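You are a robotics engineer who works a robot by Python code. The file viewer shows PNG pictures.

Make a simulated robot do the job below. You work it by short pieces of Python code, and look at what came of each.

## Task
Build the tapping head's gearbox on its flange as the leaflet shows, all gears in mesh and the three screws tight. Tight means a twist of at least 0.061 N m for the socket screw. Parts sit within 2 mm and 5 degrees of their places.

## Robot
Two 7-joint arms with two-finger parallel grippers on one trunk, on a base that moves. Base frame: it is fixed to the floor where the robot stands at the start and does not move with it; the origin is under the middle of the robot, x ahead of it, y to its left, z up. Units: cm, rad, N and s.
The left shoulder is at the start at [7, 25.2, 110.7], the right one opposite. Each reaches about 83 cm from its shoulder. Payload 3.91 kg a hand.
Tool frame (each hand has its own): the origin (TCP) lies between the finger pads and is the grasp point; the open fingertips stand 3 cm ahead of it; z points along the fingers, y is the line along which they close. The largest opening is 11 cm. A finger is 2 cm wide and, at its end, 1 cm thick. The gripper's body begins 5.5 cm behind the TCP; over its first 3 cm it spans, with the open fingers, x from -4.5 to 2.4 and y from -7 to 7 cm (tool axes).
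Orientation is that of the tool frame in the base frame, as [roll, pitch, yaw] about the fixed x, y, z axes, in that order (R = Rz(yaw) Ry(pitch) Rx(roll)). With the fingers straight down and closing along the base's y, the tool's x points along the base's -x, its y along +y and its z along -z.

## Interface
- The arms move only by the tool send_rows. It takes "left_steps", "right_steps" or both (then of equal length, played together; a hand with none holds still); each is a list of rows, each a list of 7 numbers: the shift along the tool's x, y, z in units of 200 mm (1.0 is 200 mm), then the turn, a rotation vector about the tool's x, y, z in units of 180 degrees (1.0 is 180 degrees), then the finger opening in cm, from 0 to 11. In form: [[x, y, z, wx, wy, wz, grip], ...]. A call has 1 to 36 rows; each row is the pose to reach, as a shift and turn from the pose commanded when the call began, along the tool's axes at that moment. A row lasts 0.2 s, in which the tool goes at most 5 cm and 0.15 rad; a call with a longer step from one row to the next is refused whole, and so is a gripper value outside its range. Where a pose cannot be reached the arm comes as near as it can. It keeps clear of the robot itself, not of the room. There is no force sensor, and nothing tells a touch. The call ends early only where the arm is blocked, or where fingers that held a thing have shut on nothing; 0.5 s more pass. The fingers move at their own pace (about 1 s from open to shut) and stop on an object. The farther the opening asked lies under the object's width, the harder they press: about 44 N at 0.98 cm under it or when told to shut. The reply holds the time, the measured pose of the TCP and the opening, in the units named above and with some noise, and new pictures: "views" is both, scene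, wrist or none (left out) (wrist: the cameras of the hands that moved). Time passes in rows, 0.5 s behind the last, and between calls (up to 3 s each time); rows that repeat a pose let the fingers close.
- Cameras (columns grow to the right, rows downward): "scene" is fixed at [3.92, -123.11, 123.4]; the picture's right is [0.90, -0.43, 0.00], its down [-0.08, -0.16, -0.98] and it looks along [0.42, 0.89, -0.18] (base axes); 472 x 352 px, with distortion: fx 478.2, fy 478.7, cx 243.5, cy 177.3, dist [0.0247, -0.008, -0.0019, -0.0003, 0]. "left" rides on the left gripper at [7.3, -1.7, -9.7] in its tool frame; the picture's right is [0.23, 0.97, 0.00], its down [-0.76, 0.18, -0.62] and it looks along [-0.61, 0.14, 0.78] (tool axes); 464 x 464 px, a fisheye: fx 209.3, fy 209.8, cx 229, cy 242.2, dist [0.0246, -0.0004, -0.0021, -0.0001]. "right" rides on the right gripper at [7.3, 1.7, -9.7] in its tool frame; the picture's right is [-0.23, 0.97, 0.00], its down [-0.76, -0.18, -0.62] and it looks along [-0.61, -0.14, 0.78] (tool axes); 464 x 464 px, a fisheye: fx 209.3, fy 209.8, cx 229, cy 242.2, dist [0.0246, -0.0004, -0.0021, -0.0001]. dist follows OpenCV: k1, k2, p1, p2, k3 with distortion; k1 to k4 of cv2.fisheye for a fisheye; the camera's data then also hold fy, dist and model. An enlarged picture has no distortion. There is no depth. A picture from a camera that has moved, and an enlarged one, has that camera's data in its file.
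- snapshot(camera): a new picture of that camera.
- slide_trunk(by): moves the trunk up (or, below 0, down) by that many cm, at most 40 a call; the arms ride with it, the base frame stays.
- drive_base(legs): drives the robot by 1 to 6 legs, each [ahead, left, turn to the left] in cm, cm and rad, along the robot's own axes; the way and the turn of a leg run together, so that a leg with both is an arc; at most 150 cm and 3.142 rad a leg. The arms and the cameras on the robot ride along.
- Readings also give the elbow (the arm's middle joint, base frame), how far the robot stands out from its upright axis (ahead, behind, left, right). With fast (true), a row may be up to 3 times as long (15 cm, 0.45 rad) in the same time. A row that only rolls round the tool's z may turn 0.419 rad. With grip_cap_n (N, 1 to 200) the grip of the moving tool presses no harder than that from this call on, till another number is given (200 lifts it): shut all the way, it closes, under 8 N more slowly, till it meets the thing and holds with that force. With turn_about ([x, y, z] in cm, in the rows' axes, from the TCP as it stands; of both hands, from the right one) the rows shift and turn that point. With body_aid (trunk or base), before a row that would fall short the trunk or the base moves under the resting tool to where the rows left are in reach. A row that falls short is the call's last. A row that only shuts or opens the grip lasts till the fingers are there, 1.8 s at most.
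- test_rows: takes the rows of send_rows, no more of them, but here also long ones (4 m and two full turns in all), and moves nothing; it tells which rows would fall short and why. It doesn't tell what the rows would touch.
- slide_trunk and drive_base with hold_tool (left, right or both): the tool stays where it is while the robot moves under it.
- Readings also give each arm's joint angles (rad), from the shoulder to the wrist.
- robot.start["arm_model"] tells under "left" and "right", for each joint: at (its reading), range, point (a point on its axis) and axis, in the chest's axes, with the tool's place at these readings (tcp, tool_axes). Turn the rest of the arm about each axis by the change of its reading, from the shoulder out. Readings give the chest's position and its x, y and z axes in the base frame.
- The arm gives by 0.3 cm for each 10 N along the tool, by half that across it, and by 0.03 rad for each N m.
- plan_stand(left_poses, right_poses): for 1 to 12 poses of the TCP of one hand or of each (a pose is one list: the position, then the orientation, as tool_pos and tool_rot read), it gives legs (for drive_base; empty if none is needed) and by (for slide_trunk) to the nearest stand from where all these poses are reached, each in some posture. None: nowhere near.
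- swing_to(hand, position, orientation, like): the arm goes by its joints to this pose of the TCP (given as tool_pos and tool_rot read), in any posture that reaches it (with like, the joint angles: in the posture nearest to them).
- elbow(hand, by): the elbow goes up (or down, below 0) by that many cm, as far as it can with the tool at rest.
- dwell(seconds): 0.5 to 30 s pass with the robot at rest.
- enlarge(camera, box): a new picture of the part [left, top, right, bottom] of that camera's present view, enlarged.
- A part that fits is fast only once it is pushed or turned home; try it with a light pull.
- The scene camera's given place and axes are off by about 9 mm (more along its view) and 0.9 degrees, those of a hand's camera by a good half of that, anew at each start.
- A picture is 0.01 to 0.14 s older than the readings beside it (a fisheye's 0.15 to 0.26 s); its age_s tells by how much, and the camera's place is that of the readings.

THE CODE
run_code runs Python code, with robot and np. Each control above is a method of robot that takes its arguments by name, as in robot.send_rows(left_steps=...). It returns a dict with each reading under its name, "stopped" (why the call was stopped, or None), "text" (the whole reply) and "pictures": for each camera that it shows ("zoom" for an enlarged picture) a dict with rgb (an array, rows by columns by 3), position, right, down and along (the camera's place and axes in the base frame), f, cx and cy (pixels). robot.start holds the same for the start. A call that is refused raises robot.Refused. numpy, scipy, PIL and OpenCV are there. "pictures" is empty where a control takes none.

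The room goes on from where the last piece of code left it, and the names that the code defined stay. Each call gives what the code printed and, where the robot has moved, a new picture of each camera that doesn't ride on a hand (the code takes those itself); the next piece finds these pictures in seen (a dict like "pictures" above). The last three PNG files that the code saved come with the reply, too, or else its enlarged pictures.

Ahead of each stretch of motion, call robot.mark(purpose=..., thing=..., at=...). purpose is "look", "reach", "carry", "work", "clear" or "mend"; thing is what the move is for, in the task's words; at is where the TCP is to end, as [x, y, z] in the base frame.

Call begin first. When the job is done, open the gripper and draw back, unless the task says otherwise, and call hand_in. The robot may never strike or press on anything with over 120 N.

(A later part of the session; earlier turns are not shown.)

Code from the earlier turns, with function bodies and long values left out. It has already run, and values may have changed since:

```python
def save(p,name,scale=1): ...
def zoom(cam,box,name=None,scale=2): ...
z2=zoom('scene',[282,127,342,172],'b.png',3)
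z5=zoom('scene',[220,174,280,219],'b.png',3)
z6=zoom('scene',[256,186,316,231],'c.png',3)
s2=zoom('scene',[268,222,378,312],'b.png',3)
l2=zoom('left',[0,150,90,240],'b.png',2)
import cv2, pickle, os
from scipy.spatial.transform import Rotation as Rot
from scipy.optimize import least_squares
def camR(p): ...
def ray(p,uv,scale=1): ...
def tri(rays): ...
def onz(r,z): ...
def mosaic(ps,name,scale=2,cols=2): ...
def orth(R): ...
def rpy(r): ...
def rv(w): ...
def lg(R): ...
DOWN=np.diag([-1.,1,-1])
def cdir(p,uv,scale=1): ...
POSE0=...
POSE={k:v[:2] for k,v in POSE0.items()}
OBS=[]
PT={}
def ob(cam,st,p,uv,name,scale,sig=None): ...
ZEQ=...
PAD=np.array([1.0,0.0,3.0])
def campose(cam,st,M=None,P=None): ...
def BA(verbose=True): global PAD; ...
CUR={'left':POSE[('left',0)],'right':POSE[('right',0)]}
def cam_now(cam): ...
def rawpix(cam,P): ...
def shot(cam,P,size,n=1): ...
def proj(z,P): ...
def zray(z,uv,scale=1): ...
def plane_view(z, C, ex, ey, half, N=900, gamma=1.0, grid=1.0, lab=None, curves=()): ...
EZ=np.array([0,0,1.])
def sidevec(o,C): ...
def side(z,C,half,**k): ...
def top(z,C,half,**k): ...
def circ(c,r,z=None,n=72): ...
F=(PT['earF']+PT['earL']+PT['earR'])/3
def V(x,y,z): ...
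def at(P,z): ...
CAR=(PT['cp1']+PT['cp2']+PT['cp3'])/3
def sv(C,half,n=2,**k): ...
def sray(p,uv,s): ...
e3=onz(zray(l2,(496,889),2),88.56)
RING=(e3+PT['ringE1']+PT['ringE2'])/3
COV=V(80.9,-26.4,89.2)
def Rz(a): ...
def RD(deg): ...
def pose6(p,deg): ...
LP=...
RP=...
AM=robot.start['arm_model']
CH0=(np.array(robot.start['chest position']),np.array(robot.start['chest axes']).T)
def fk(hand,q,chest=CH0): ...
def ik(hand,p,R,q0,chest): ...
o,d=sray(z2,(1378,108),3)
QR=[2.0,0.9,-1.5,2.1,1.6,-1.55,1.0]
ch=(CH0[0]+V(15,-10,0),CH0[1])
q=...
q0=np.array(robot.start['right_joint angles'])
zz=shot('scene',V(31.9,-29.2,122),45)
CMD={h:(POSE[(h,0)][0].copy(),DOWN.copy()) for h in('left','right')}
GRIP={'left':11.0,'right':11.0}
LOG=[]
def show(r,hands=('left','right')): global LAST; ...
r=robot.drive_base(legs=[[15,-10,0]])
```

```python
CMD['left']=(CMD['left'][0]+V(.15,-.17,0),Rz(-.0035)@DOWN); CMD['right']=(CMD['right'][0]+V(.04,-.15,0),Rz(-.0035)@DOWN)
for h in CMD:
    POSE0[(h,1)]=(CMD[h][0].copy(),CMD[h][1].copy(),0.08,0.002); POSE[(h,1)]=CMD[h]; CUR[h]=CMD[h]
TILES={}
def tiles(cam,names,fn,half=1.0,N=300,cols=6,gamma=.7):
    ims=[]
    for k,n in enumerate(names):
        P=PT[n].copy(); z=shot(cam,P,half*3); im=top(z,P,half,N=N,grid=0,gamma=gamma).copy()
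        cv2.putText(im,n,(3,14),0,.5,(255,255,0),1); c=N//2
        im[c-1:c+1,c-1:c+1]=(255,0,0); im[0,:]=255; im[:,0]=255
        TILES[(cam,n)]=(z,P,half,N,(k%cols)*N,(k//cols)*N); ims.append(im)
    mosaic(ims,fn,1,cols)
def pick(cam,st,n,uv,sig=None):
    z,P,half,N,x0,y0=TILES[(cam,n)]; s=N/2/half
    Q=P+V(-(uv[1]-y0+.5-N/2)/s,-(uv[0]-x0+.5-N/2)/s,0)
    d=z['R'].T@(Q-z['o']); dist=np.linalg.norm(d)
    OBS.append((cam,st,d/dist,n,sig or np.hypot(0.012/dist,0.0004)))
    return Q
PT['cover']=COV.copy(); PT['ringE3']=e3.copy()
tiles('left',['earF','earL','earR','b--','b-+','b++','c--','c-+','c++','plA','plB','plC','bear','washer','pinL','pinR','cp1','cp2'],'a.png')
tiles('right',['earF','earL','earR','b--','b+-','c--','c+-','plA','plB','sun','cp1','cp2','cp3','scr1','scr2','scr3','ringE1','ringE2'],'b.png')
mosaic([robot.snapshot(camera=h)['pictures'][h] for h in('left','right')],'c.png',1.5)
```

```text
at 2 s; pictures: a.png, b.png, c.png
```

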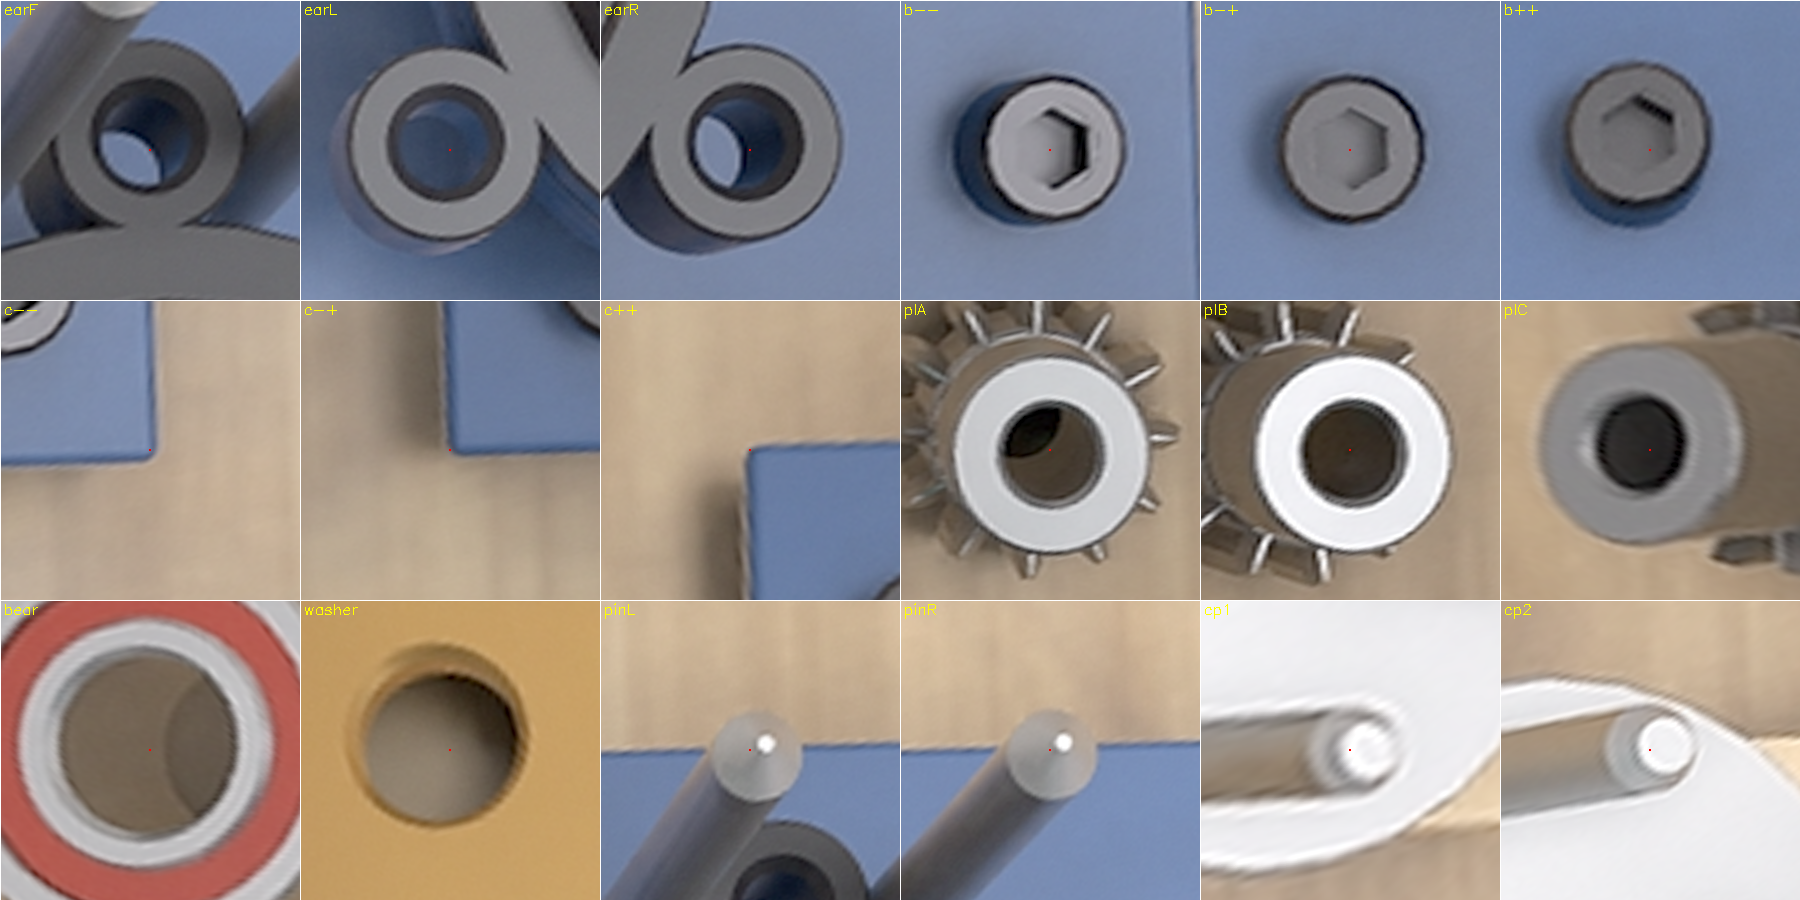

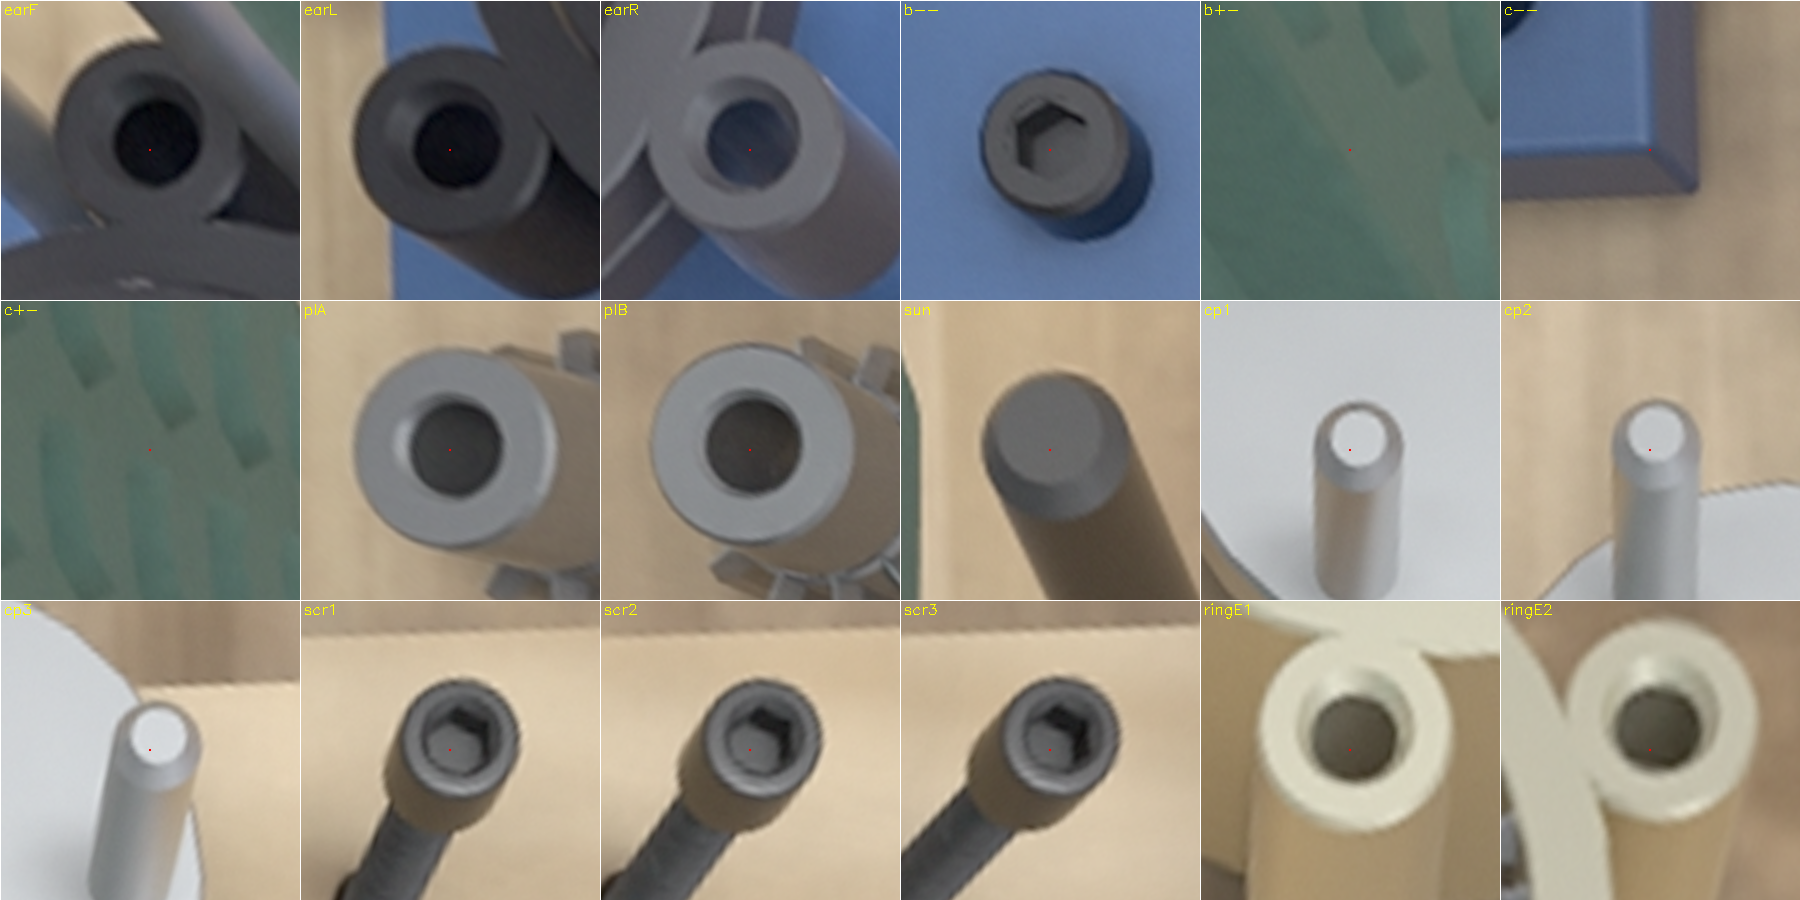

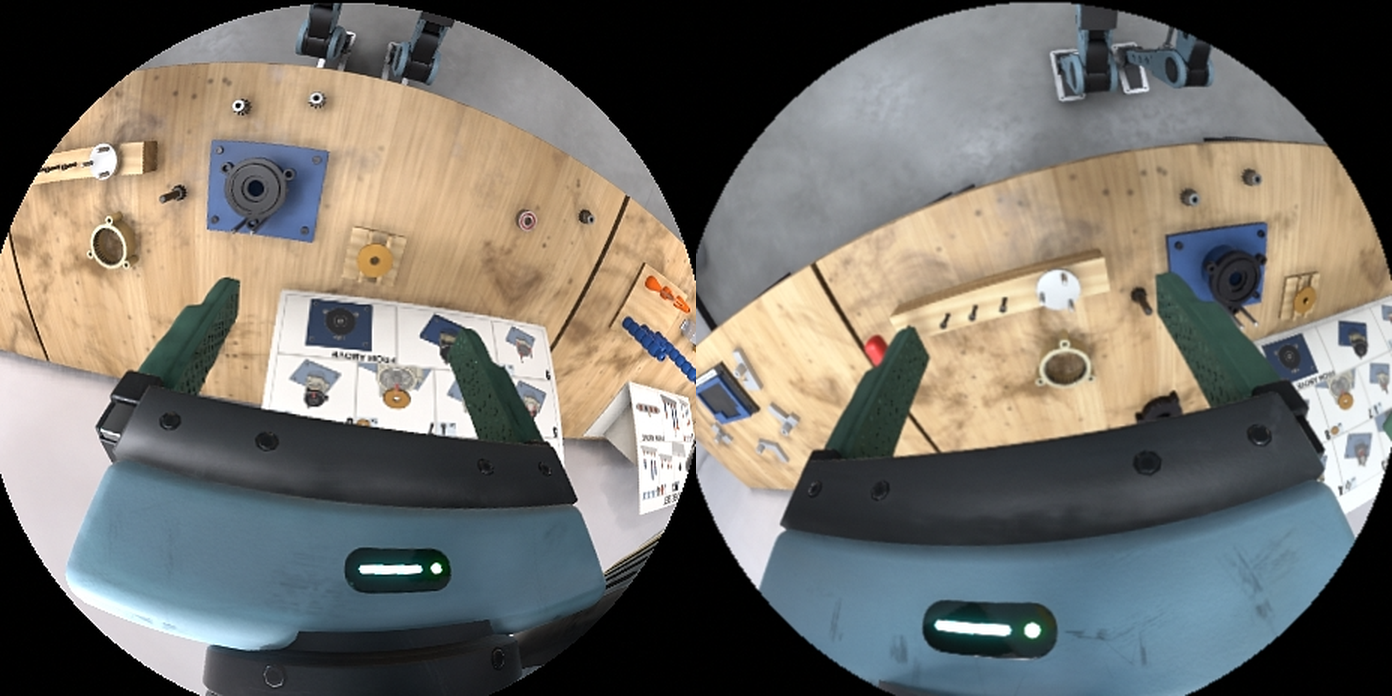

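```python
for n,uv in [('earF',(149,134)),('earL',(445,142)),('earR',(746,141)),('b--',(1055,147)),('b-+',(1351,148)),('b++',(1638,132)),('c--',(155,460)),('c-+',(449,455)),('c++',(746,445)),('plA',(1052,454)),('plB',(1354,452)),('plC',(1635,443)),('bear',(145,743)),('washer',(438,734)),('pinL',(765,743)),('pinR',(1063,742)),('cp1',(1369,750)),('cp2',(1664,746))]: pick('left',1,n,uv)
for n,uv in [('earF',(146,132)),('earL',(445,139)),('earR',(744,133)),('b--',(1050,138)),('c--',(1647,148)),('plA',(450,446)),('plB',(750,443)),('sun',(1048,428)),('cp1',(1358,437)),('cp2',(1655,433)),('cp3',(158,735)),('scr1',(461,736)),('scr2',(764,736)),('scr3',(1062,733)),('ringE1',(1355,724)),('ringE2',(1663,714))]: pick('right',1,n,uv)
def stiles(names,fn,half=1.0,N=300,cols=6,gamma=.6,cam='scene'):
    ims=[]
    for k,n in enumerate(names):
        if isinstance(n,str): P=PT[n].copy()
        else:
            p,Rt=POSE[(n[1],n[2])]; P=p+Rt@np.array([n[3]*PAD[0],n[4]*(n[5]/2+PAD[1]),PAD[2]])
        z=shot(cam,P,half*3); im=side(z,P,half,N=N,grid=0,gamma=gamma).copy()
        cv2.putText(im,str(n),(3,14),0,.5,(255,255,0),1); c=N//2
        im[c-1:c+1,c-1:c+1]=(255,0,0); im[0,:]=255; im[:,0]=255
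        TILES[(cam,n)]=(z,P,half,N,(k%cols)*N,(k//cols)*N); ims.append(im)
    mosaic(ims,fn,1,cols)
def spick(n,uv,sig=0.00012,cam='scene',st=0):
    z,P,half,N,x0,y0=TILES[(cam,n)]; s=N/2/half
    Q=P+sidevec(z['o'],P)*(uv[0]-x0+.5-N/2)/s-EZ*(uv[1]-y0+.5-N/2)/s
    d=z['R'].T@(Q-z['o'])
    OBS[:]=[o for o in OBS if not(o[0]==cam and o[1]==st and o[3]==n)]
    OBS.append((cam,st,d/np.linalg.norm(d),n,sig))
SN=['earF','earL','earR','b--','b-+','plA','plB','plC','bear','washer','sun','cp1','cp2','cp3','scr1','scr2','scr3','ringE1','ringE2','cover',('pad','right',1,1,1,11.0),('pad','right',1,-1,1,11.0),('pad','left',1,1,1,11.0),('pad','left',1,-1,1,11.0)]
stiles(SN,'a.png')
zring=shot('right',RING,10); zringl=shot('left',RING,10)
mosaic([top(zring,at(RING,88.65),4.8,grid=0),top(zringl,at(RING,88.65),4.8,grid=0)],'b.png',1)
zF1=shot('left',F,10); zA1=shot('left',PT['plA'],3); zB1=shot('left',PT['plB'],3)
zcov=shot('right',COV,12); mosaic([top(zcov,at(COV,88),5,gamma=.5),top(zF1,F,5,gamma=.6)],'c.png',1)
```

```text
at 2 s; pictures: a.png, b.png, c.png
```

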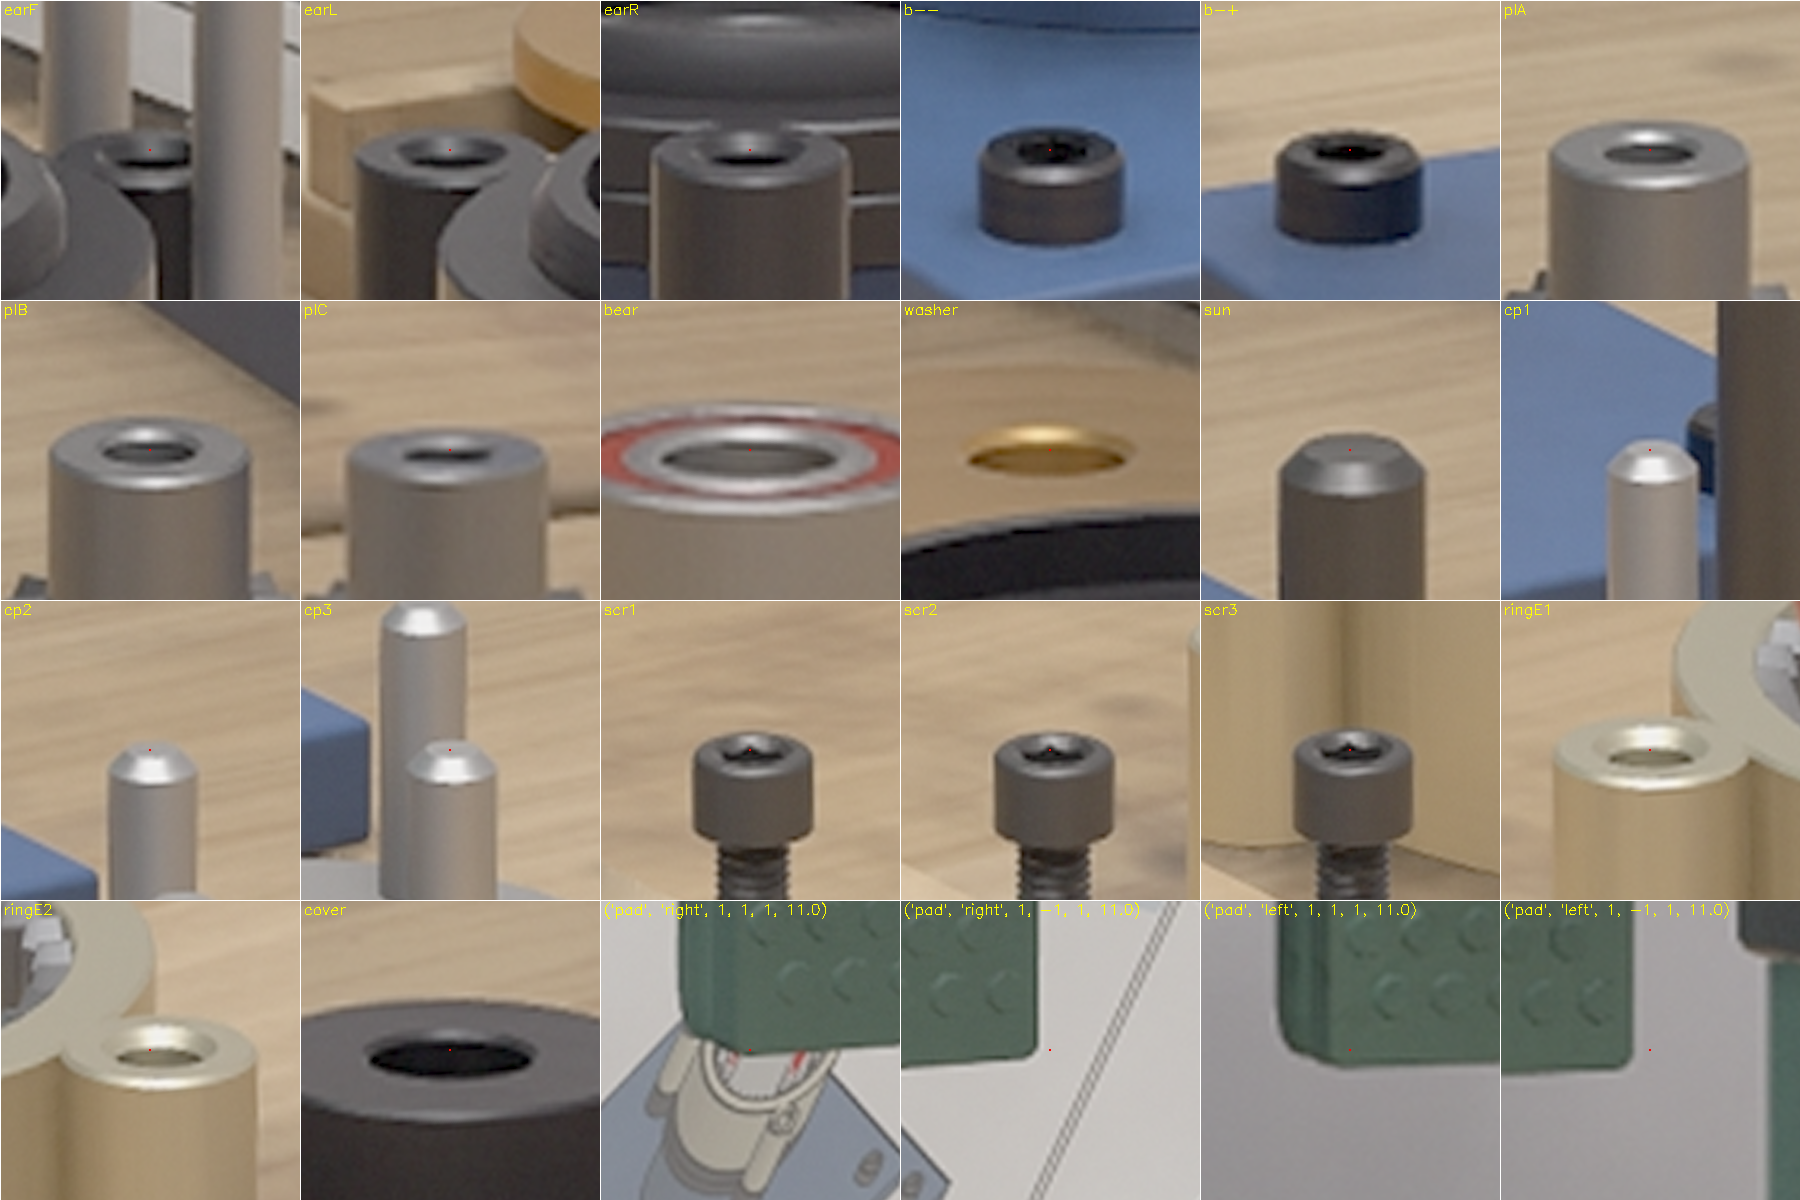

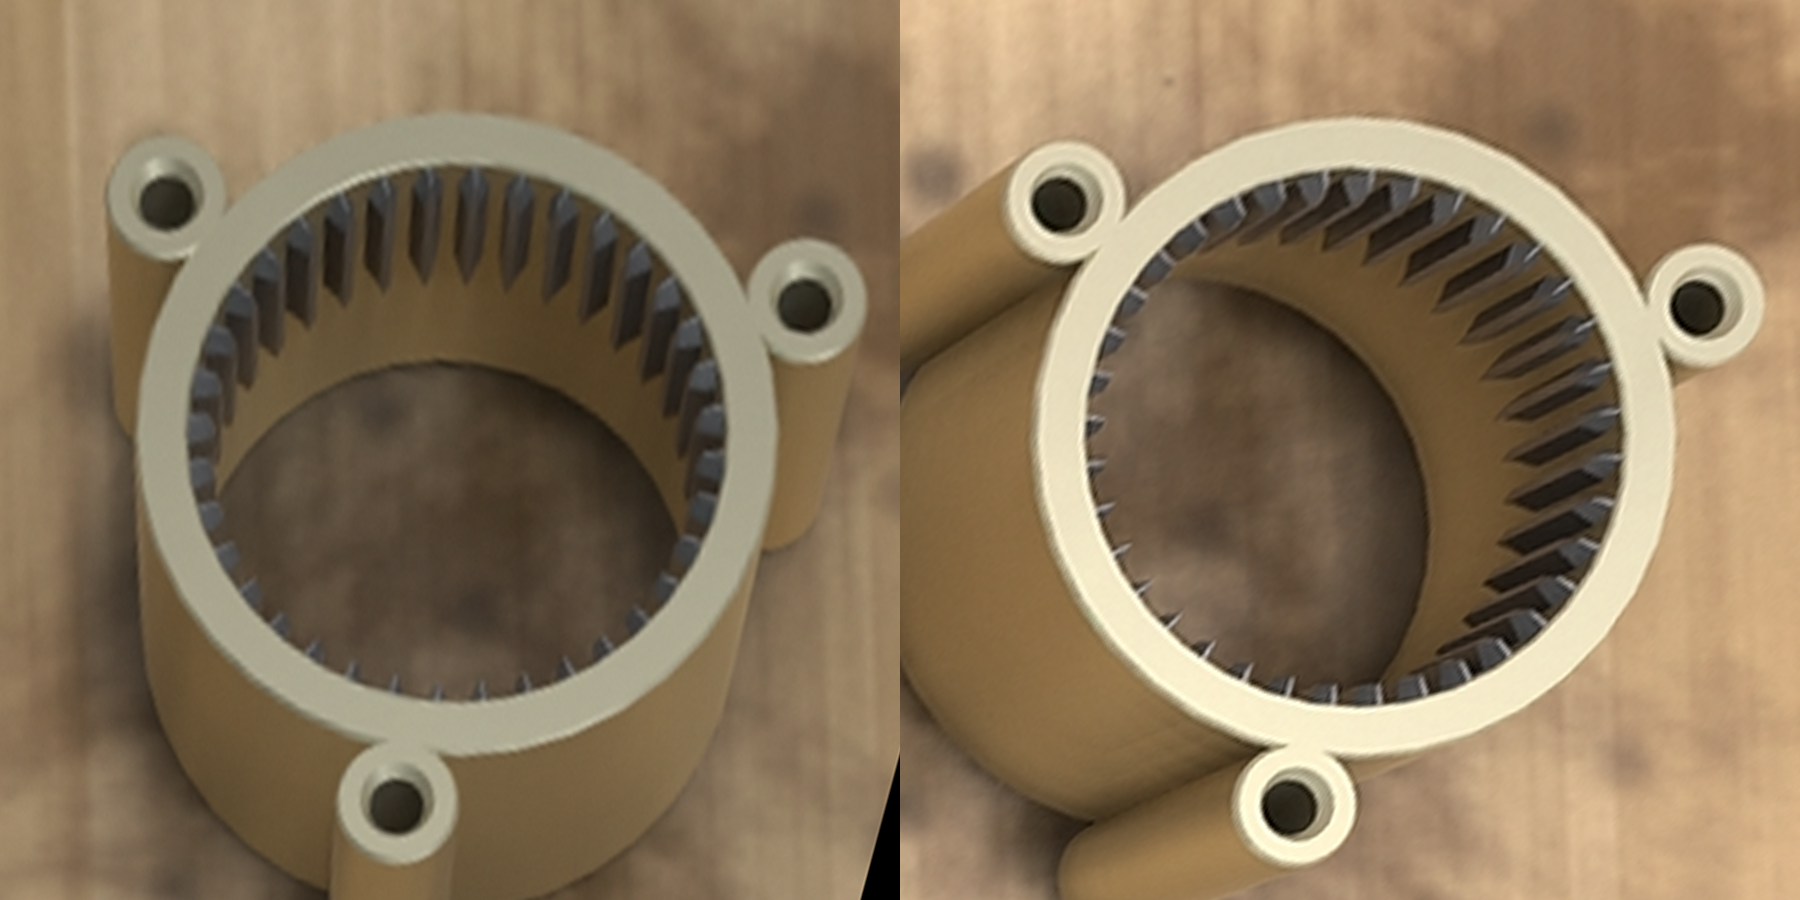

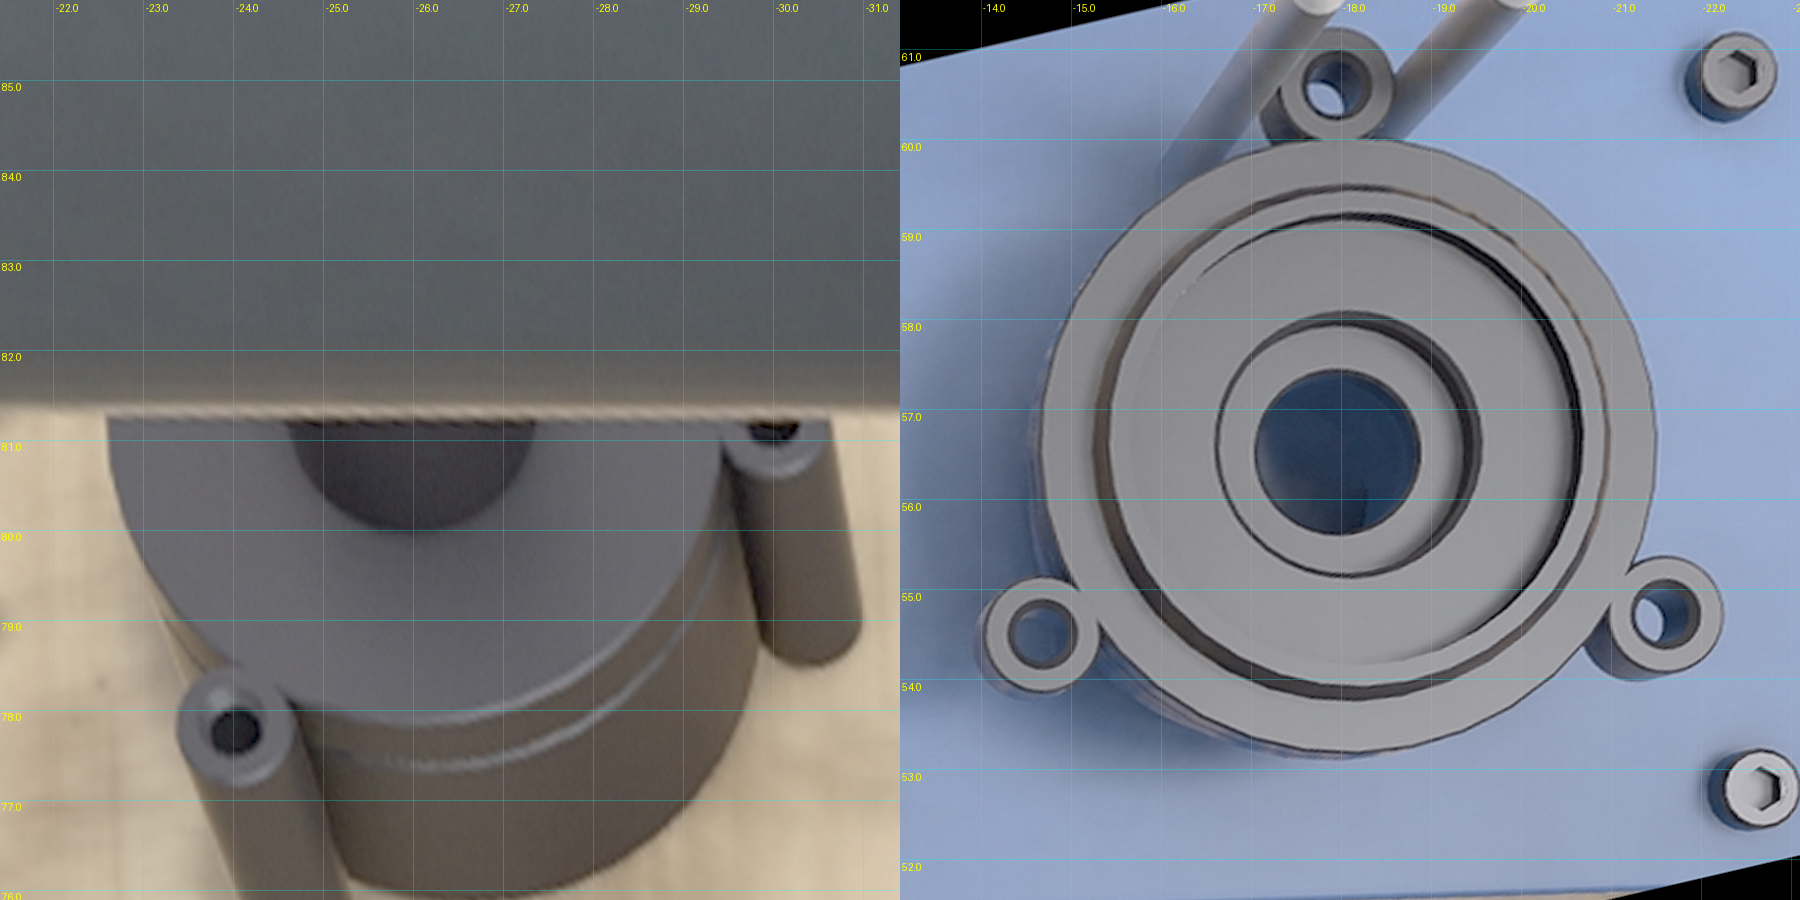

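```python
for n,uv in zip(SN,[(150,152),(451,152),(751,149),(1051,150),(1349,149),(1649,149),(149,447),(447,452),(748,452),(1049,450),(1353,451),(1653,448),(153,749),(452,749),(754,750),(1054,750),(1353,749),(1650,747),(160,1046),(451,1054),(737,1056),(1039,1056),(1333,1068),(1635,1067)],):
    if n!='cover': spick(n,uv,0.00012 if isinstance(n,str) else 0.0003)
OBS[:]=[(o[0],o[1],o[2],o[3],max(o[4],0.0015)) if (o[0]!='scene' and o[1]==0 and isinstance(o[3],str) and o[3][:2] in('ea','pl','ri','sc')) else o for o in OBS]
for cam,z,x0,uvs in [('right',zring,0,[(397,798),(807,297),(165,192)]),('left',zringl,900,[(1296,804),(1708,302),(1066,201)])]:
    for n,uv in zip(['ringE1','ringE2','ringE3'],uvs):
        if cam=='right' and n!='ringE3': continue
        TILES[(cam,n)]=(z,at(RING,88.65),4.8,900,x0,0); pick(cam,1,n,uv)
ZEQ[-1].append('ringE3')
BA()
def three(ns):
    E=np.array([PT[n] for n in ns]) if isinstance(ns[0],str) else np.array(ns); c=E.mean(0); a=np.arctan2(*(E-c)[:,1::-1].T)
    return c,np.linalg.norm(E-c,axis=1),np.degrees(a),np.degrees(np.angle(np.exp(3j*a).sum())/3)
for ns in (['earF','earL','earR'],['cp1','cp2','cp3'],['ringE1','ringE2','ringE3']): print(three(ns))
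```

```text
cost 82.52196966691633 n 117
scene [-0.539  0.634  0.688] [-0.3 -4.2 -0.3] sd [0.17  0.231 0.115] [0.9 1.3 1.6]
left [ 0.205 -0.481 -0.406] [-3.  -0.9 -2. ] sd [0.043 0.033 0.056] [2.3 1.8 1.2]
right [-0.498  0.068  0.634] [1.  7.  3.9] sd [0.032 0.032 0.056] [2.1 1.8 1.1]
pad [0.968 0.067 2.999]
('left', 0) [-0.017 -0.009  0.031] [ 0.4  0.  -0.2]
('left', 1) [ 0.006 -0.006 -0.041] [ 0.1 -0.3 -0.6]
('right', 0) [ 0.01  -0.007 -0.008] [-1.4 -0.7  0.4]
('right', 1) [ 0.014  0.026 -0.01 ] [0.3 0.7 0.7]
  big right 0 blk1 2.5
b++ [ 61.557 -12.1    87.418] [0.075 0.052 0.079]
b+- [ 61.866 -23.666  87.419] [0.086 0.06  0.079]
b-+ [ 52.76  -12.376  87.423] [0.061 0.048 0.078]
b-- [ 53.14  -23.974  87.419] [0.061 0.047 0.078]
bear [51.907 15.264 87.137] [0.076 0.088 0.083]
blk1 [ 52.265 -33.197  89.282] [0.064 0.06  0.079]
c++ [ 62.997 -10.856  86.886] [0.079 0.054 0.08 ]
c+- [ 63.47  -24.805  86.886] [0.092 0.063 0.08 ]
c-+ [ 51.548 -11.249  86.888] [0.062 0.048 0.079]
c-- [ 52.017 -25.169  86.882] [0.061 0.048 0.079]
cp1 [ 52.825 -37.772  92.54 ] [0.06  0.058 0.073]
cp2 [ 55.94  -37.671  92.536] [0.064 0.059 0.074]
cp3 [ 54.467 -40.421  92.538] [0.064 0.062 0.074]
earF [ 60.719 -17.925  90.937] [0.066 0.049 0.076]
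earL [ 54.63  -14.661  90.934] [0.058 0.047 0.075]
earR [ 54.863 -21.586  90.938] [0.058 0.047 0.075]
keyhole [ 55.004 -57.097  89.316] [0.119 0.141 0.103]
pinL [ 60.759 -16.916  94.613] [0.062 0.049 0.074]
pinR [ 60.818 -18.919  94.61 ] [0.062 0.048 0.074]
plA [ 45.761 -13.881  88.148] [0.056 0.047 0.076]
plB [ 47.692 -22.189  88.149] [0.057 0.046 0.076]
plC [47.307 24.511 88.146] [0.081 0.111 0.076]
ringE1 [ 62.781 -39.382  88.53 ] [0.075 0.065 0.085]
ringE2 [ 68.151 -43.782  88.534] [0.086 0.074 0.087]
ringE3 [ 69.254 -36.923  88.535] [0.086 0.067 0.087]
scr1 [ 54.6   -44.626  91.841] [0.067 0.07  0.076]
scr2 [ 54.706 -48.121  91.843] [0.069 0.076 0.076]
scr3 [ 54.822 -51.621  91.84 ] [0.072 0.082 0.076]
sun [ 58.966 -29.185  90.91 ] [0.066 0.053 0.078]
washer [63.26  -2.857 87.916] [0.075 0.061 0.085]
(array([ 56.738, -18.057,  90.936]), array([3.984, 3.997, 3.996]), array([   1.901,  121.815, -117.979]), np.float64(1.9123550316627644))
(array([ 54.411, -38.621,  92.538]), array([1.799, 1.801, 1.8  ]), array([151.816,  31.843, -88.215]), np.float64(31.814912632017883))
(array([ 66.729, -40.029,  88.533]), array([4.   , 4.013, 4.003]), array([170.691, -69.246,  50.887]), np.float64(50.777285565608985))
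at 2 s; pictures: none, as the robot has not moved
```

```python
F,_,_,FA=three(['earF','earL','earR']); CAR=three(['cp1','cp2','cp3'])[0]; RING=three(['ringE1','ringE2','ringE3'])[0]; ZT=85.92
for h in CMD: CMD[h]=POSE[(h,1)]; CUR[h]=CMD[h]
def sm(t): t=np.clip(t,0,1); return t*t*(3-2*t)
def rounded(pts,rad):
    pts=[np.array(p,float) for p in pts]; out=[pts[0]]
    for i in range(1,len(pts)-1):
        a,b,c=pts[i-1:i+2]; la,lc=np.linalg.norm(a-b),np.linalg.norm(c-b)
        if la<1e-6 or lc<1e-6: continue
        r=rad[i-1] if hasattr(rad,'__len__') else rad
        ra=min(r,la*(1 if i==1 else .5)); rc=min(r,lc*(1 if i==len(pts)-2 else .5))
        A=b+(a-b)*ra/la; C=b+(c-b)*rc/lc
        out+=[(1-t)**2*A+2*t*(1-t)*b+t*t*C for t in np.linspace(0,1,12)]
    out.append(pts[-1]); out=np.array(out)
    s=np.concatenate([[0],np.cumsum(np.linalg.norm(np.diff(out,axis=0),axis=1)+1e-9)])
    return out,s
def plan(hand,pts,R=None,grip=None,v=4.4,rad=4,rw=(0,1),gw=(0,1),nmin=2,start=None,w=0.14):
    p0,R0,g0=start or (*CMD[hand],GRIP[hand]); R=R0 if R is None else R; grip=g0 if grip is None else grip
    P,s=rounded([p0]+list(pts),rad); W=lg(R0.T@R)
    for n in range(nmin,200):
        t=np.arange(n+1)/n; u=sm(t)
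        Q=np.stack([np.interp(u*s[-1],s,P[:,k]) for k in range(3)],-1)
        a=np.clip((u-rw[0])/(rw[1]-rw[0]),0,1); g=g0+(grip-g0)*np.clip((u-gw[0])/(gw[1]-gw[0]),0,1)
        if np.linalg.norm(np.diff(Q,axis=0),axis=1).max()<=v and np.diff(a).max()*np.linalg.norm(W)<=w: break
    return [(Q[i],R0@rv(W*a[i]),float(g[i])) for i in range(1,n+1)]
def torows(hand,L):
    p0,R0=CMD[hand]
    return [[float(x) for x in np.concatenate([R0.T@(p-p0)/20,lg(R0.T@R)/np.pi,[g]])] for p,R,g in L]
def run(left=None,right=None,quiet=False,**kw):
    D={h:list(L) for h,L in(('left',left),('right',right)) if L}
    n=max(len(L) for L in D.values())
    for h in D: D[h]+=[D[h][-1]]*(n-len(D[h]))
    assert n<=36,n
    r=robot.send_rows(**{h+'_steps':torows(h,L) for h,L in D.items()},**kw)
    for h,L in D.items(): CMD[h]=(L[-1][0].copy(),L[-1][1].copy()); GRIP[h]=L[-1][2]; CUR[h]=CMD[h]
    if not quiet or r['stopped']: print('rows',n); show(r,list(D))
    return r
def test(left=None,right=None):
    for h,L in(('left',left),('right',right)):
        if L: print(h,len(L),robot.test_rows(**{h+'_steps':torows(h,L)})['text'])
def mark(p,t,P): robot.mark(purpose=p,thing=t,at=[round(float(x),2) for x in P])
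B=PT['bear']; ZG=B[2]+3-0.45
L=plan('left',[at(B,100),at(B,ZG+2.0)],RD(0),4.4,rad=8)
test(left=L)
mark('reach','bearing',at(B,ZG)); run(left=L)
zb=shot('left',B,5); zs=shot('scene',at(B,88),8)
def padpts(hand,w,pose=None):
    p,R=pose or CUR[hand]; t=np.linspace(-1,1,15)
    return np.array([p+R@V(x*PAD[0],sy*(w/2+PAD[1]),PAD[2]) for sy in(-1,1) for x in t]+[p+R@V(sx*PAD[0],sy*(w/2+PAD[1]),PAD[2]-d) for sy in(-1,1) for sx in(-1,1) for d in np.linspace(0,1,8)])
mosaic([top(zb,B,2,grid=.5,curves=[circ(B,1.37),circ(B,1.14)]),side(zs,at(B,88),3,grid=.5,curves=[padpts('left',LAST['left_grip_width'])])],'a.png',1)
```

```text
left 12 every row is in reach
rows 12
left t 4.9 cmd [51.907 15.264 91.687] read-cmd [-0.057  0.026  0.083] rot mrad [-3.6  3.  -2.6] grip 4.49 q [2.098, 1.117, -1.585, 2.375, -1.562, 1.564, -1.885]
chest [20.33, -10.03, 111.75] [15.35, -9.98, -0.002]
  >> left joints allow a turn about the tool's z of: [1.047, -4.887]
at 5 s; pictures: scene, a.png
```

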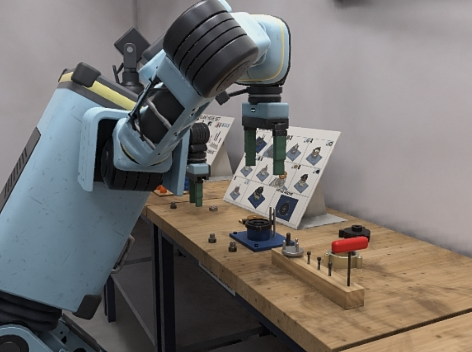

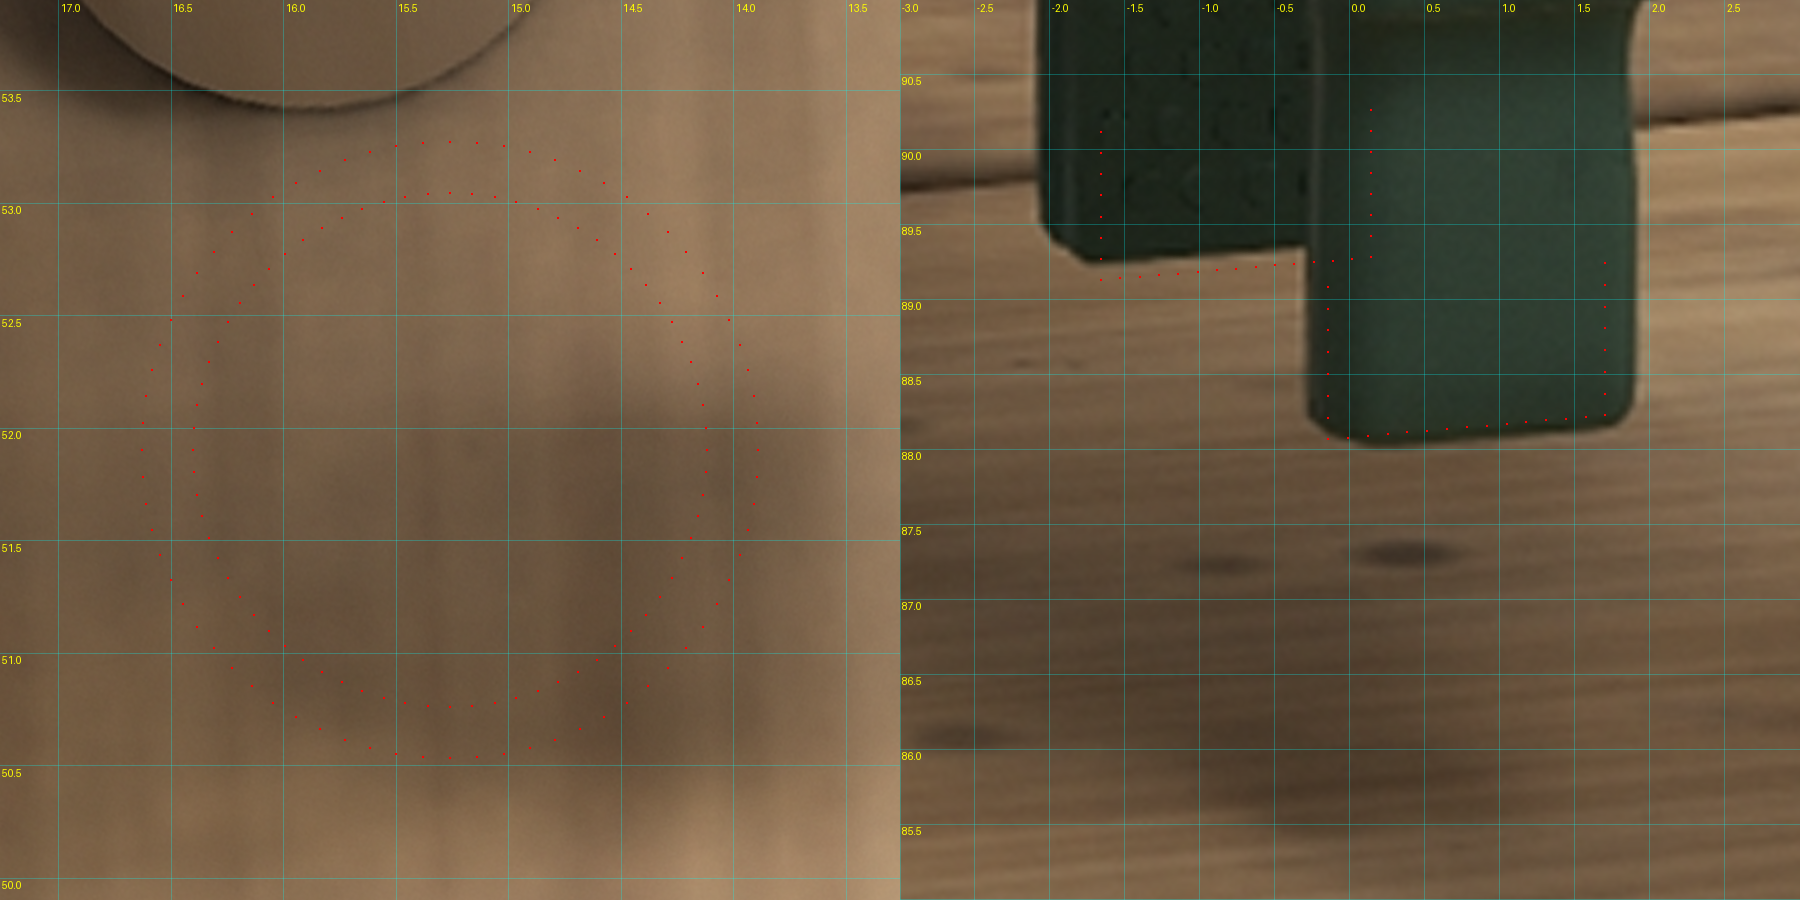

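```python
B2=V(55.6,16.3,B[2])
zb=shot('left',B2,7); zs=shot('scene',at(B2,87),8)
mosaic([top(zb,B2,2.5,grid=.5),side(zs,at(B2,87),2.5,grid=.5)],'a.png',1)
stiles(['earF','earL','earR','plA','plB','plC','washer','sun','cp1','scr1','scr3','ringE1'],'b.png')
mosaic([robot.snapshot(camera='left')['pictures']['left']],'c.png',1.5,1)
print([np.round(x[0],1) for x in L])
```

```text
[array([ 58.1,  -7. , 114.7]), array([ 57.7,  -5.4, 113.7]), array([ 57. ,  -3.1, 112.2]), array([ 56.2,  -0.1, 110.2]), array([ 55.3,   3.2, 108. ]), array([ 54.3,   6.7, 105.7]), array([ 53.3,  10.2, 103.2]), array([ 52.6,  12.9, 100.3]), array([52.1, 14.5, 97.1]), array([51.9, 15.1, 94.3]), array([51.9, 15.2, 92.4]), array([51.9, 15.3, 91.7])]
at 5 s; pictures: a.png, b.png, c.png
```

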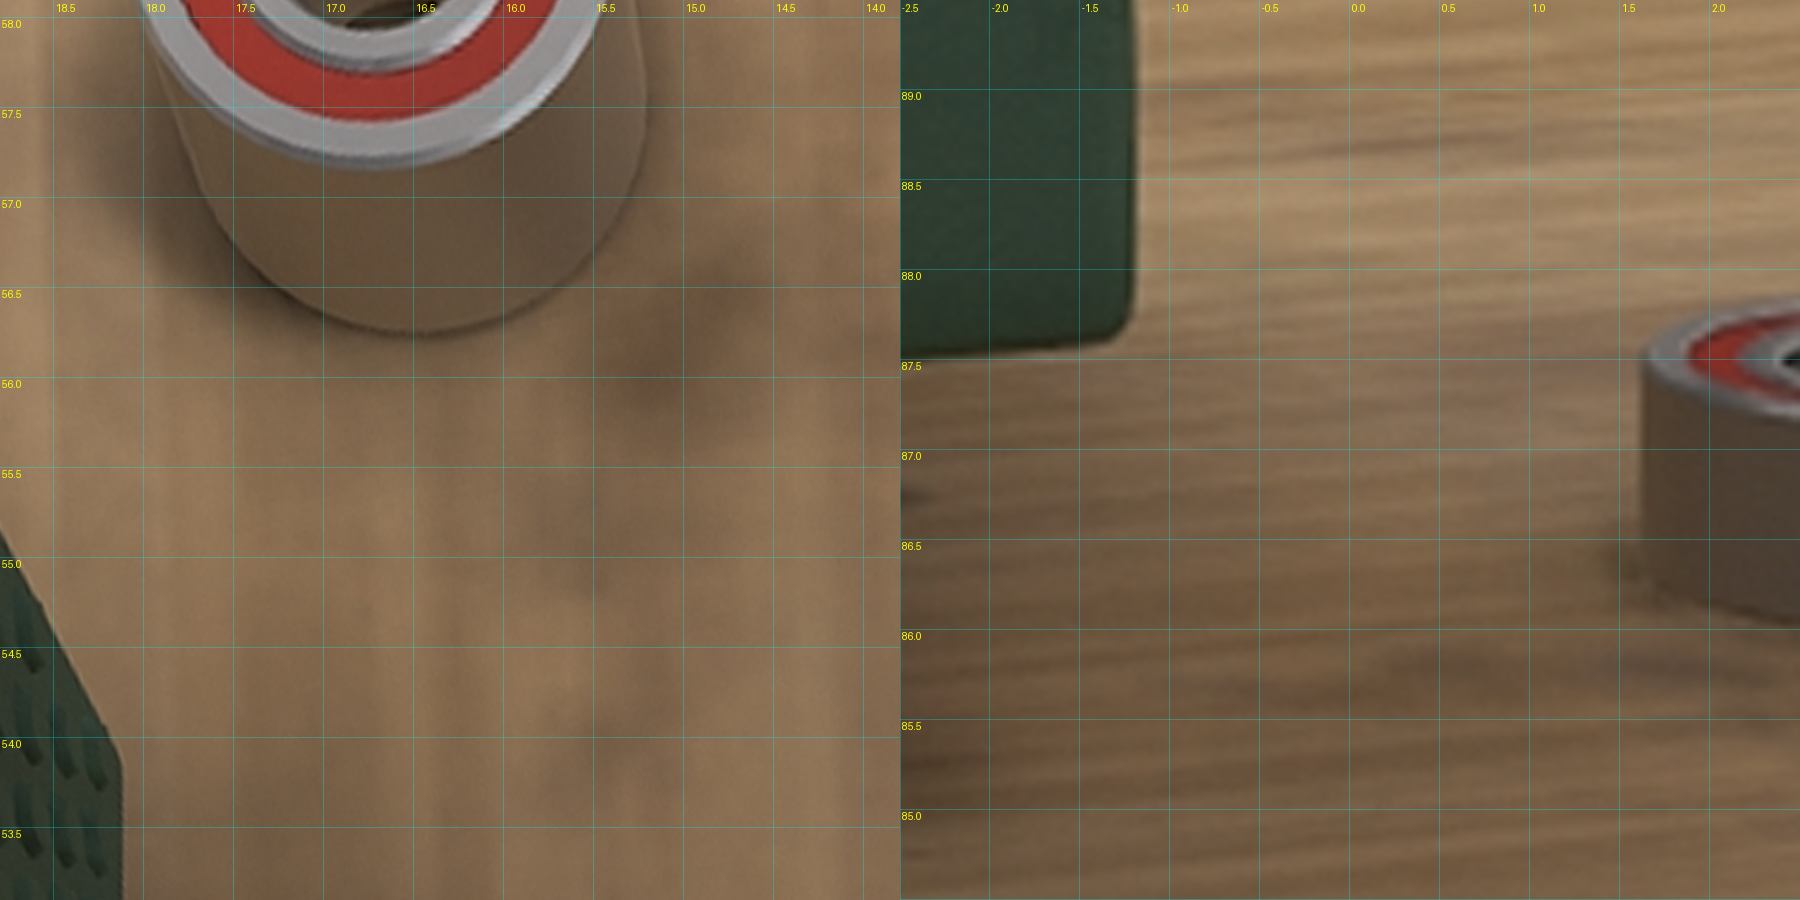

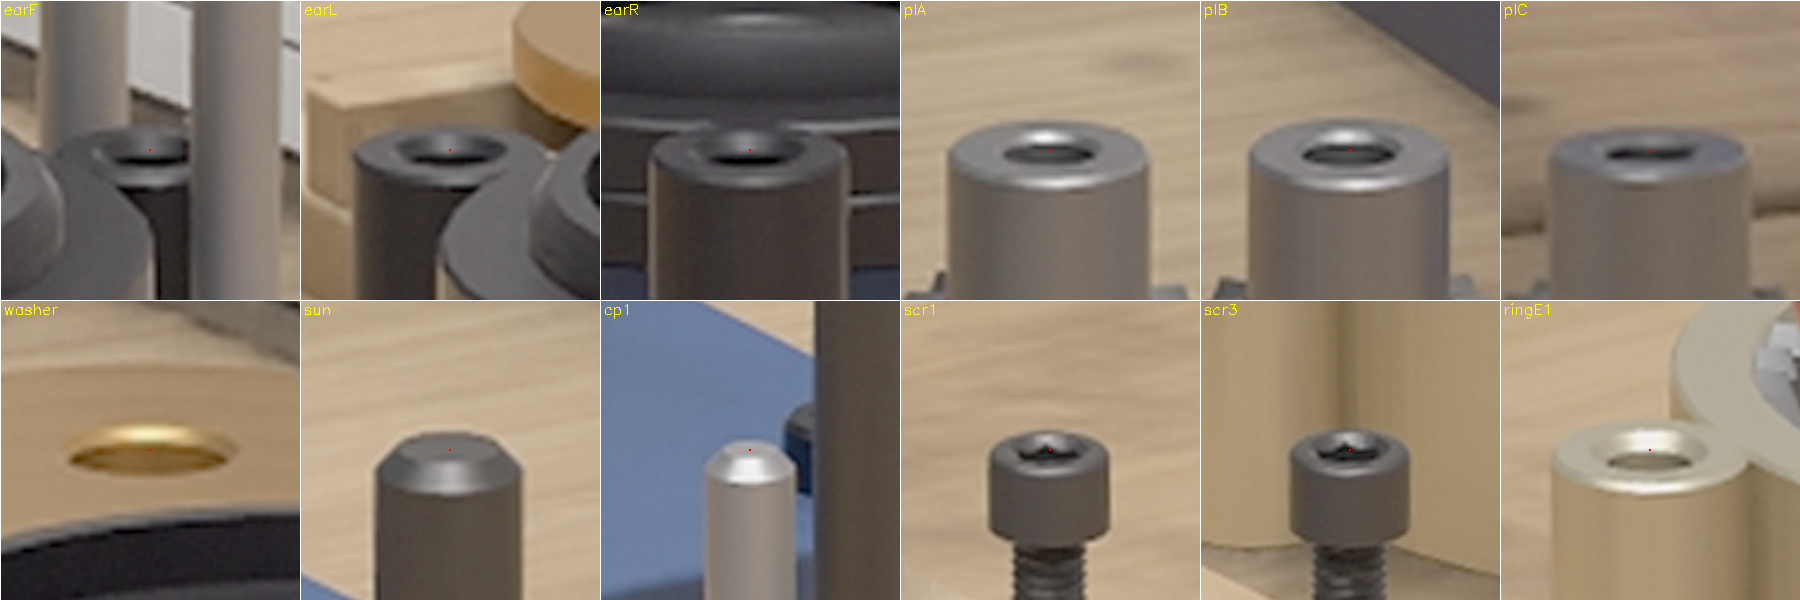

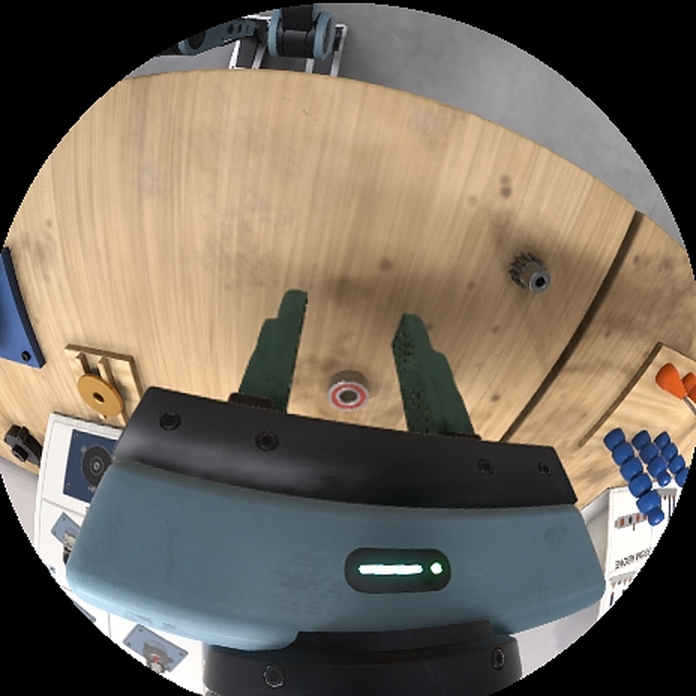

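```python
from scipy.ndimage import map_coordinates, gaussian_filter1d
def samp(z,P,ch=None):
    uv=proj(z,P); im=np.asarray(z['rgb'],float)
    im=im.mean(2) if ch is None else im@np.array(ch,float)
    return map_coordinates(im,[uv[...,1],uv[...,0]],order=1,mode='nearest')
def edgepts(z,c,r,sign=0,w=0.12,arcs=((0,360),),ch=None,step=4,smooth=0.012):
    a=np.radians(np.concatenate([np.arange(x,y,step) for x,y in arcs])); d=np.arange(-w,w,0.003)
    U=np.stack([np.cos(a),np.sin(a),0*a],-1)
    I=samp(z,np.asarray(c)+U[:,None,:]*(r+d)[None,:,None],ch)
    G=gaussian_filter1d(I,smooth/0.003,axis=1,order=1); G=np.abs(G) if sign==0 else sign*G
    k=G.argmax(1); g=G.max(1); ok=(k>1)&(k<len(d)-2)&(g>0.25*np.median(g))
    return (np.asarray(c)+U*(r+d[k])[:,None])[ok]
def fitc(z,c,r,sign=0,w=0.15,fixr=False,**k):
    c=np.array(c,float)
    for ww in (w,max(w/2,.05),0.05):
        E=edgepts(z,c,r,sign,ww,**k)
        s=least_squares(lambda x:np.hypot(E[:,0]-x[0],E[:,1]-x[1])-(r if fixr else x[2]),[c[0],c[1],r],loss='cauchy',f_scale=0.01)
        c[:2]=s.x[:2]; r=r if fixr else s.x[2]
    return c,round(float(r),3),round(float(np.median(np.abs(s.fun))),4),len(E)
RED=(1,-.5,-.5)
B2=V(58.55,16.75,B[2])
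zb=shot('left',B2,6); zs=shot('scene',at(B2,87),8)
f=fitc(zb,B2,1.14,-1,ch=RED); print(f); print(fitc(zb,B2,.85,1,ch=RED))
print('earlier',fitc(TILES[('left','bear')][0],B,1.14,-1,ch=RED))
mosaic([top(zb,B2,2,grid=.5,curves=[circ(f[0],f[1])]),side(zs,at(f[0],87),2,grid=.5,curves=[circ(f[0],f[1])])],'a.png',1)
```

```text
(array([58.532, 16.736, 87.137]), 1.119, 0.0038, 90)
(array([58.522, 16.736, 87.137]), 0.84, 0.0018, 90)
earlier (array([51.806, 15.308, 87.137]), 1.134, 0.003, 90)
at 5 s; pictures: a.png
```

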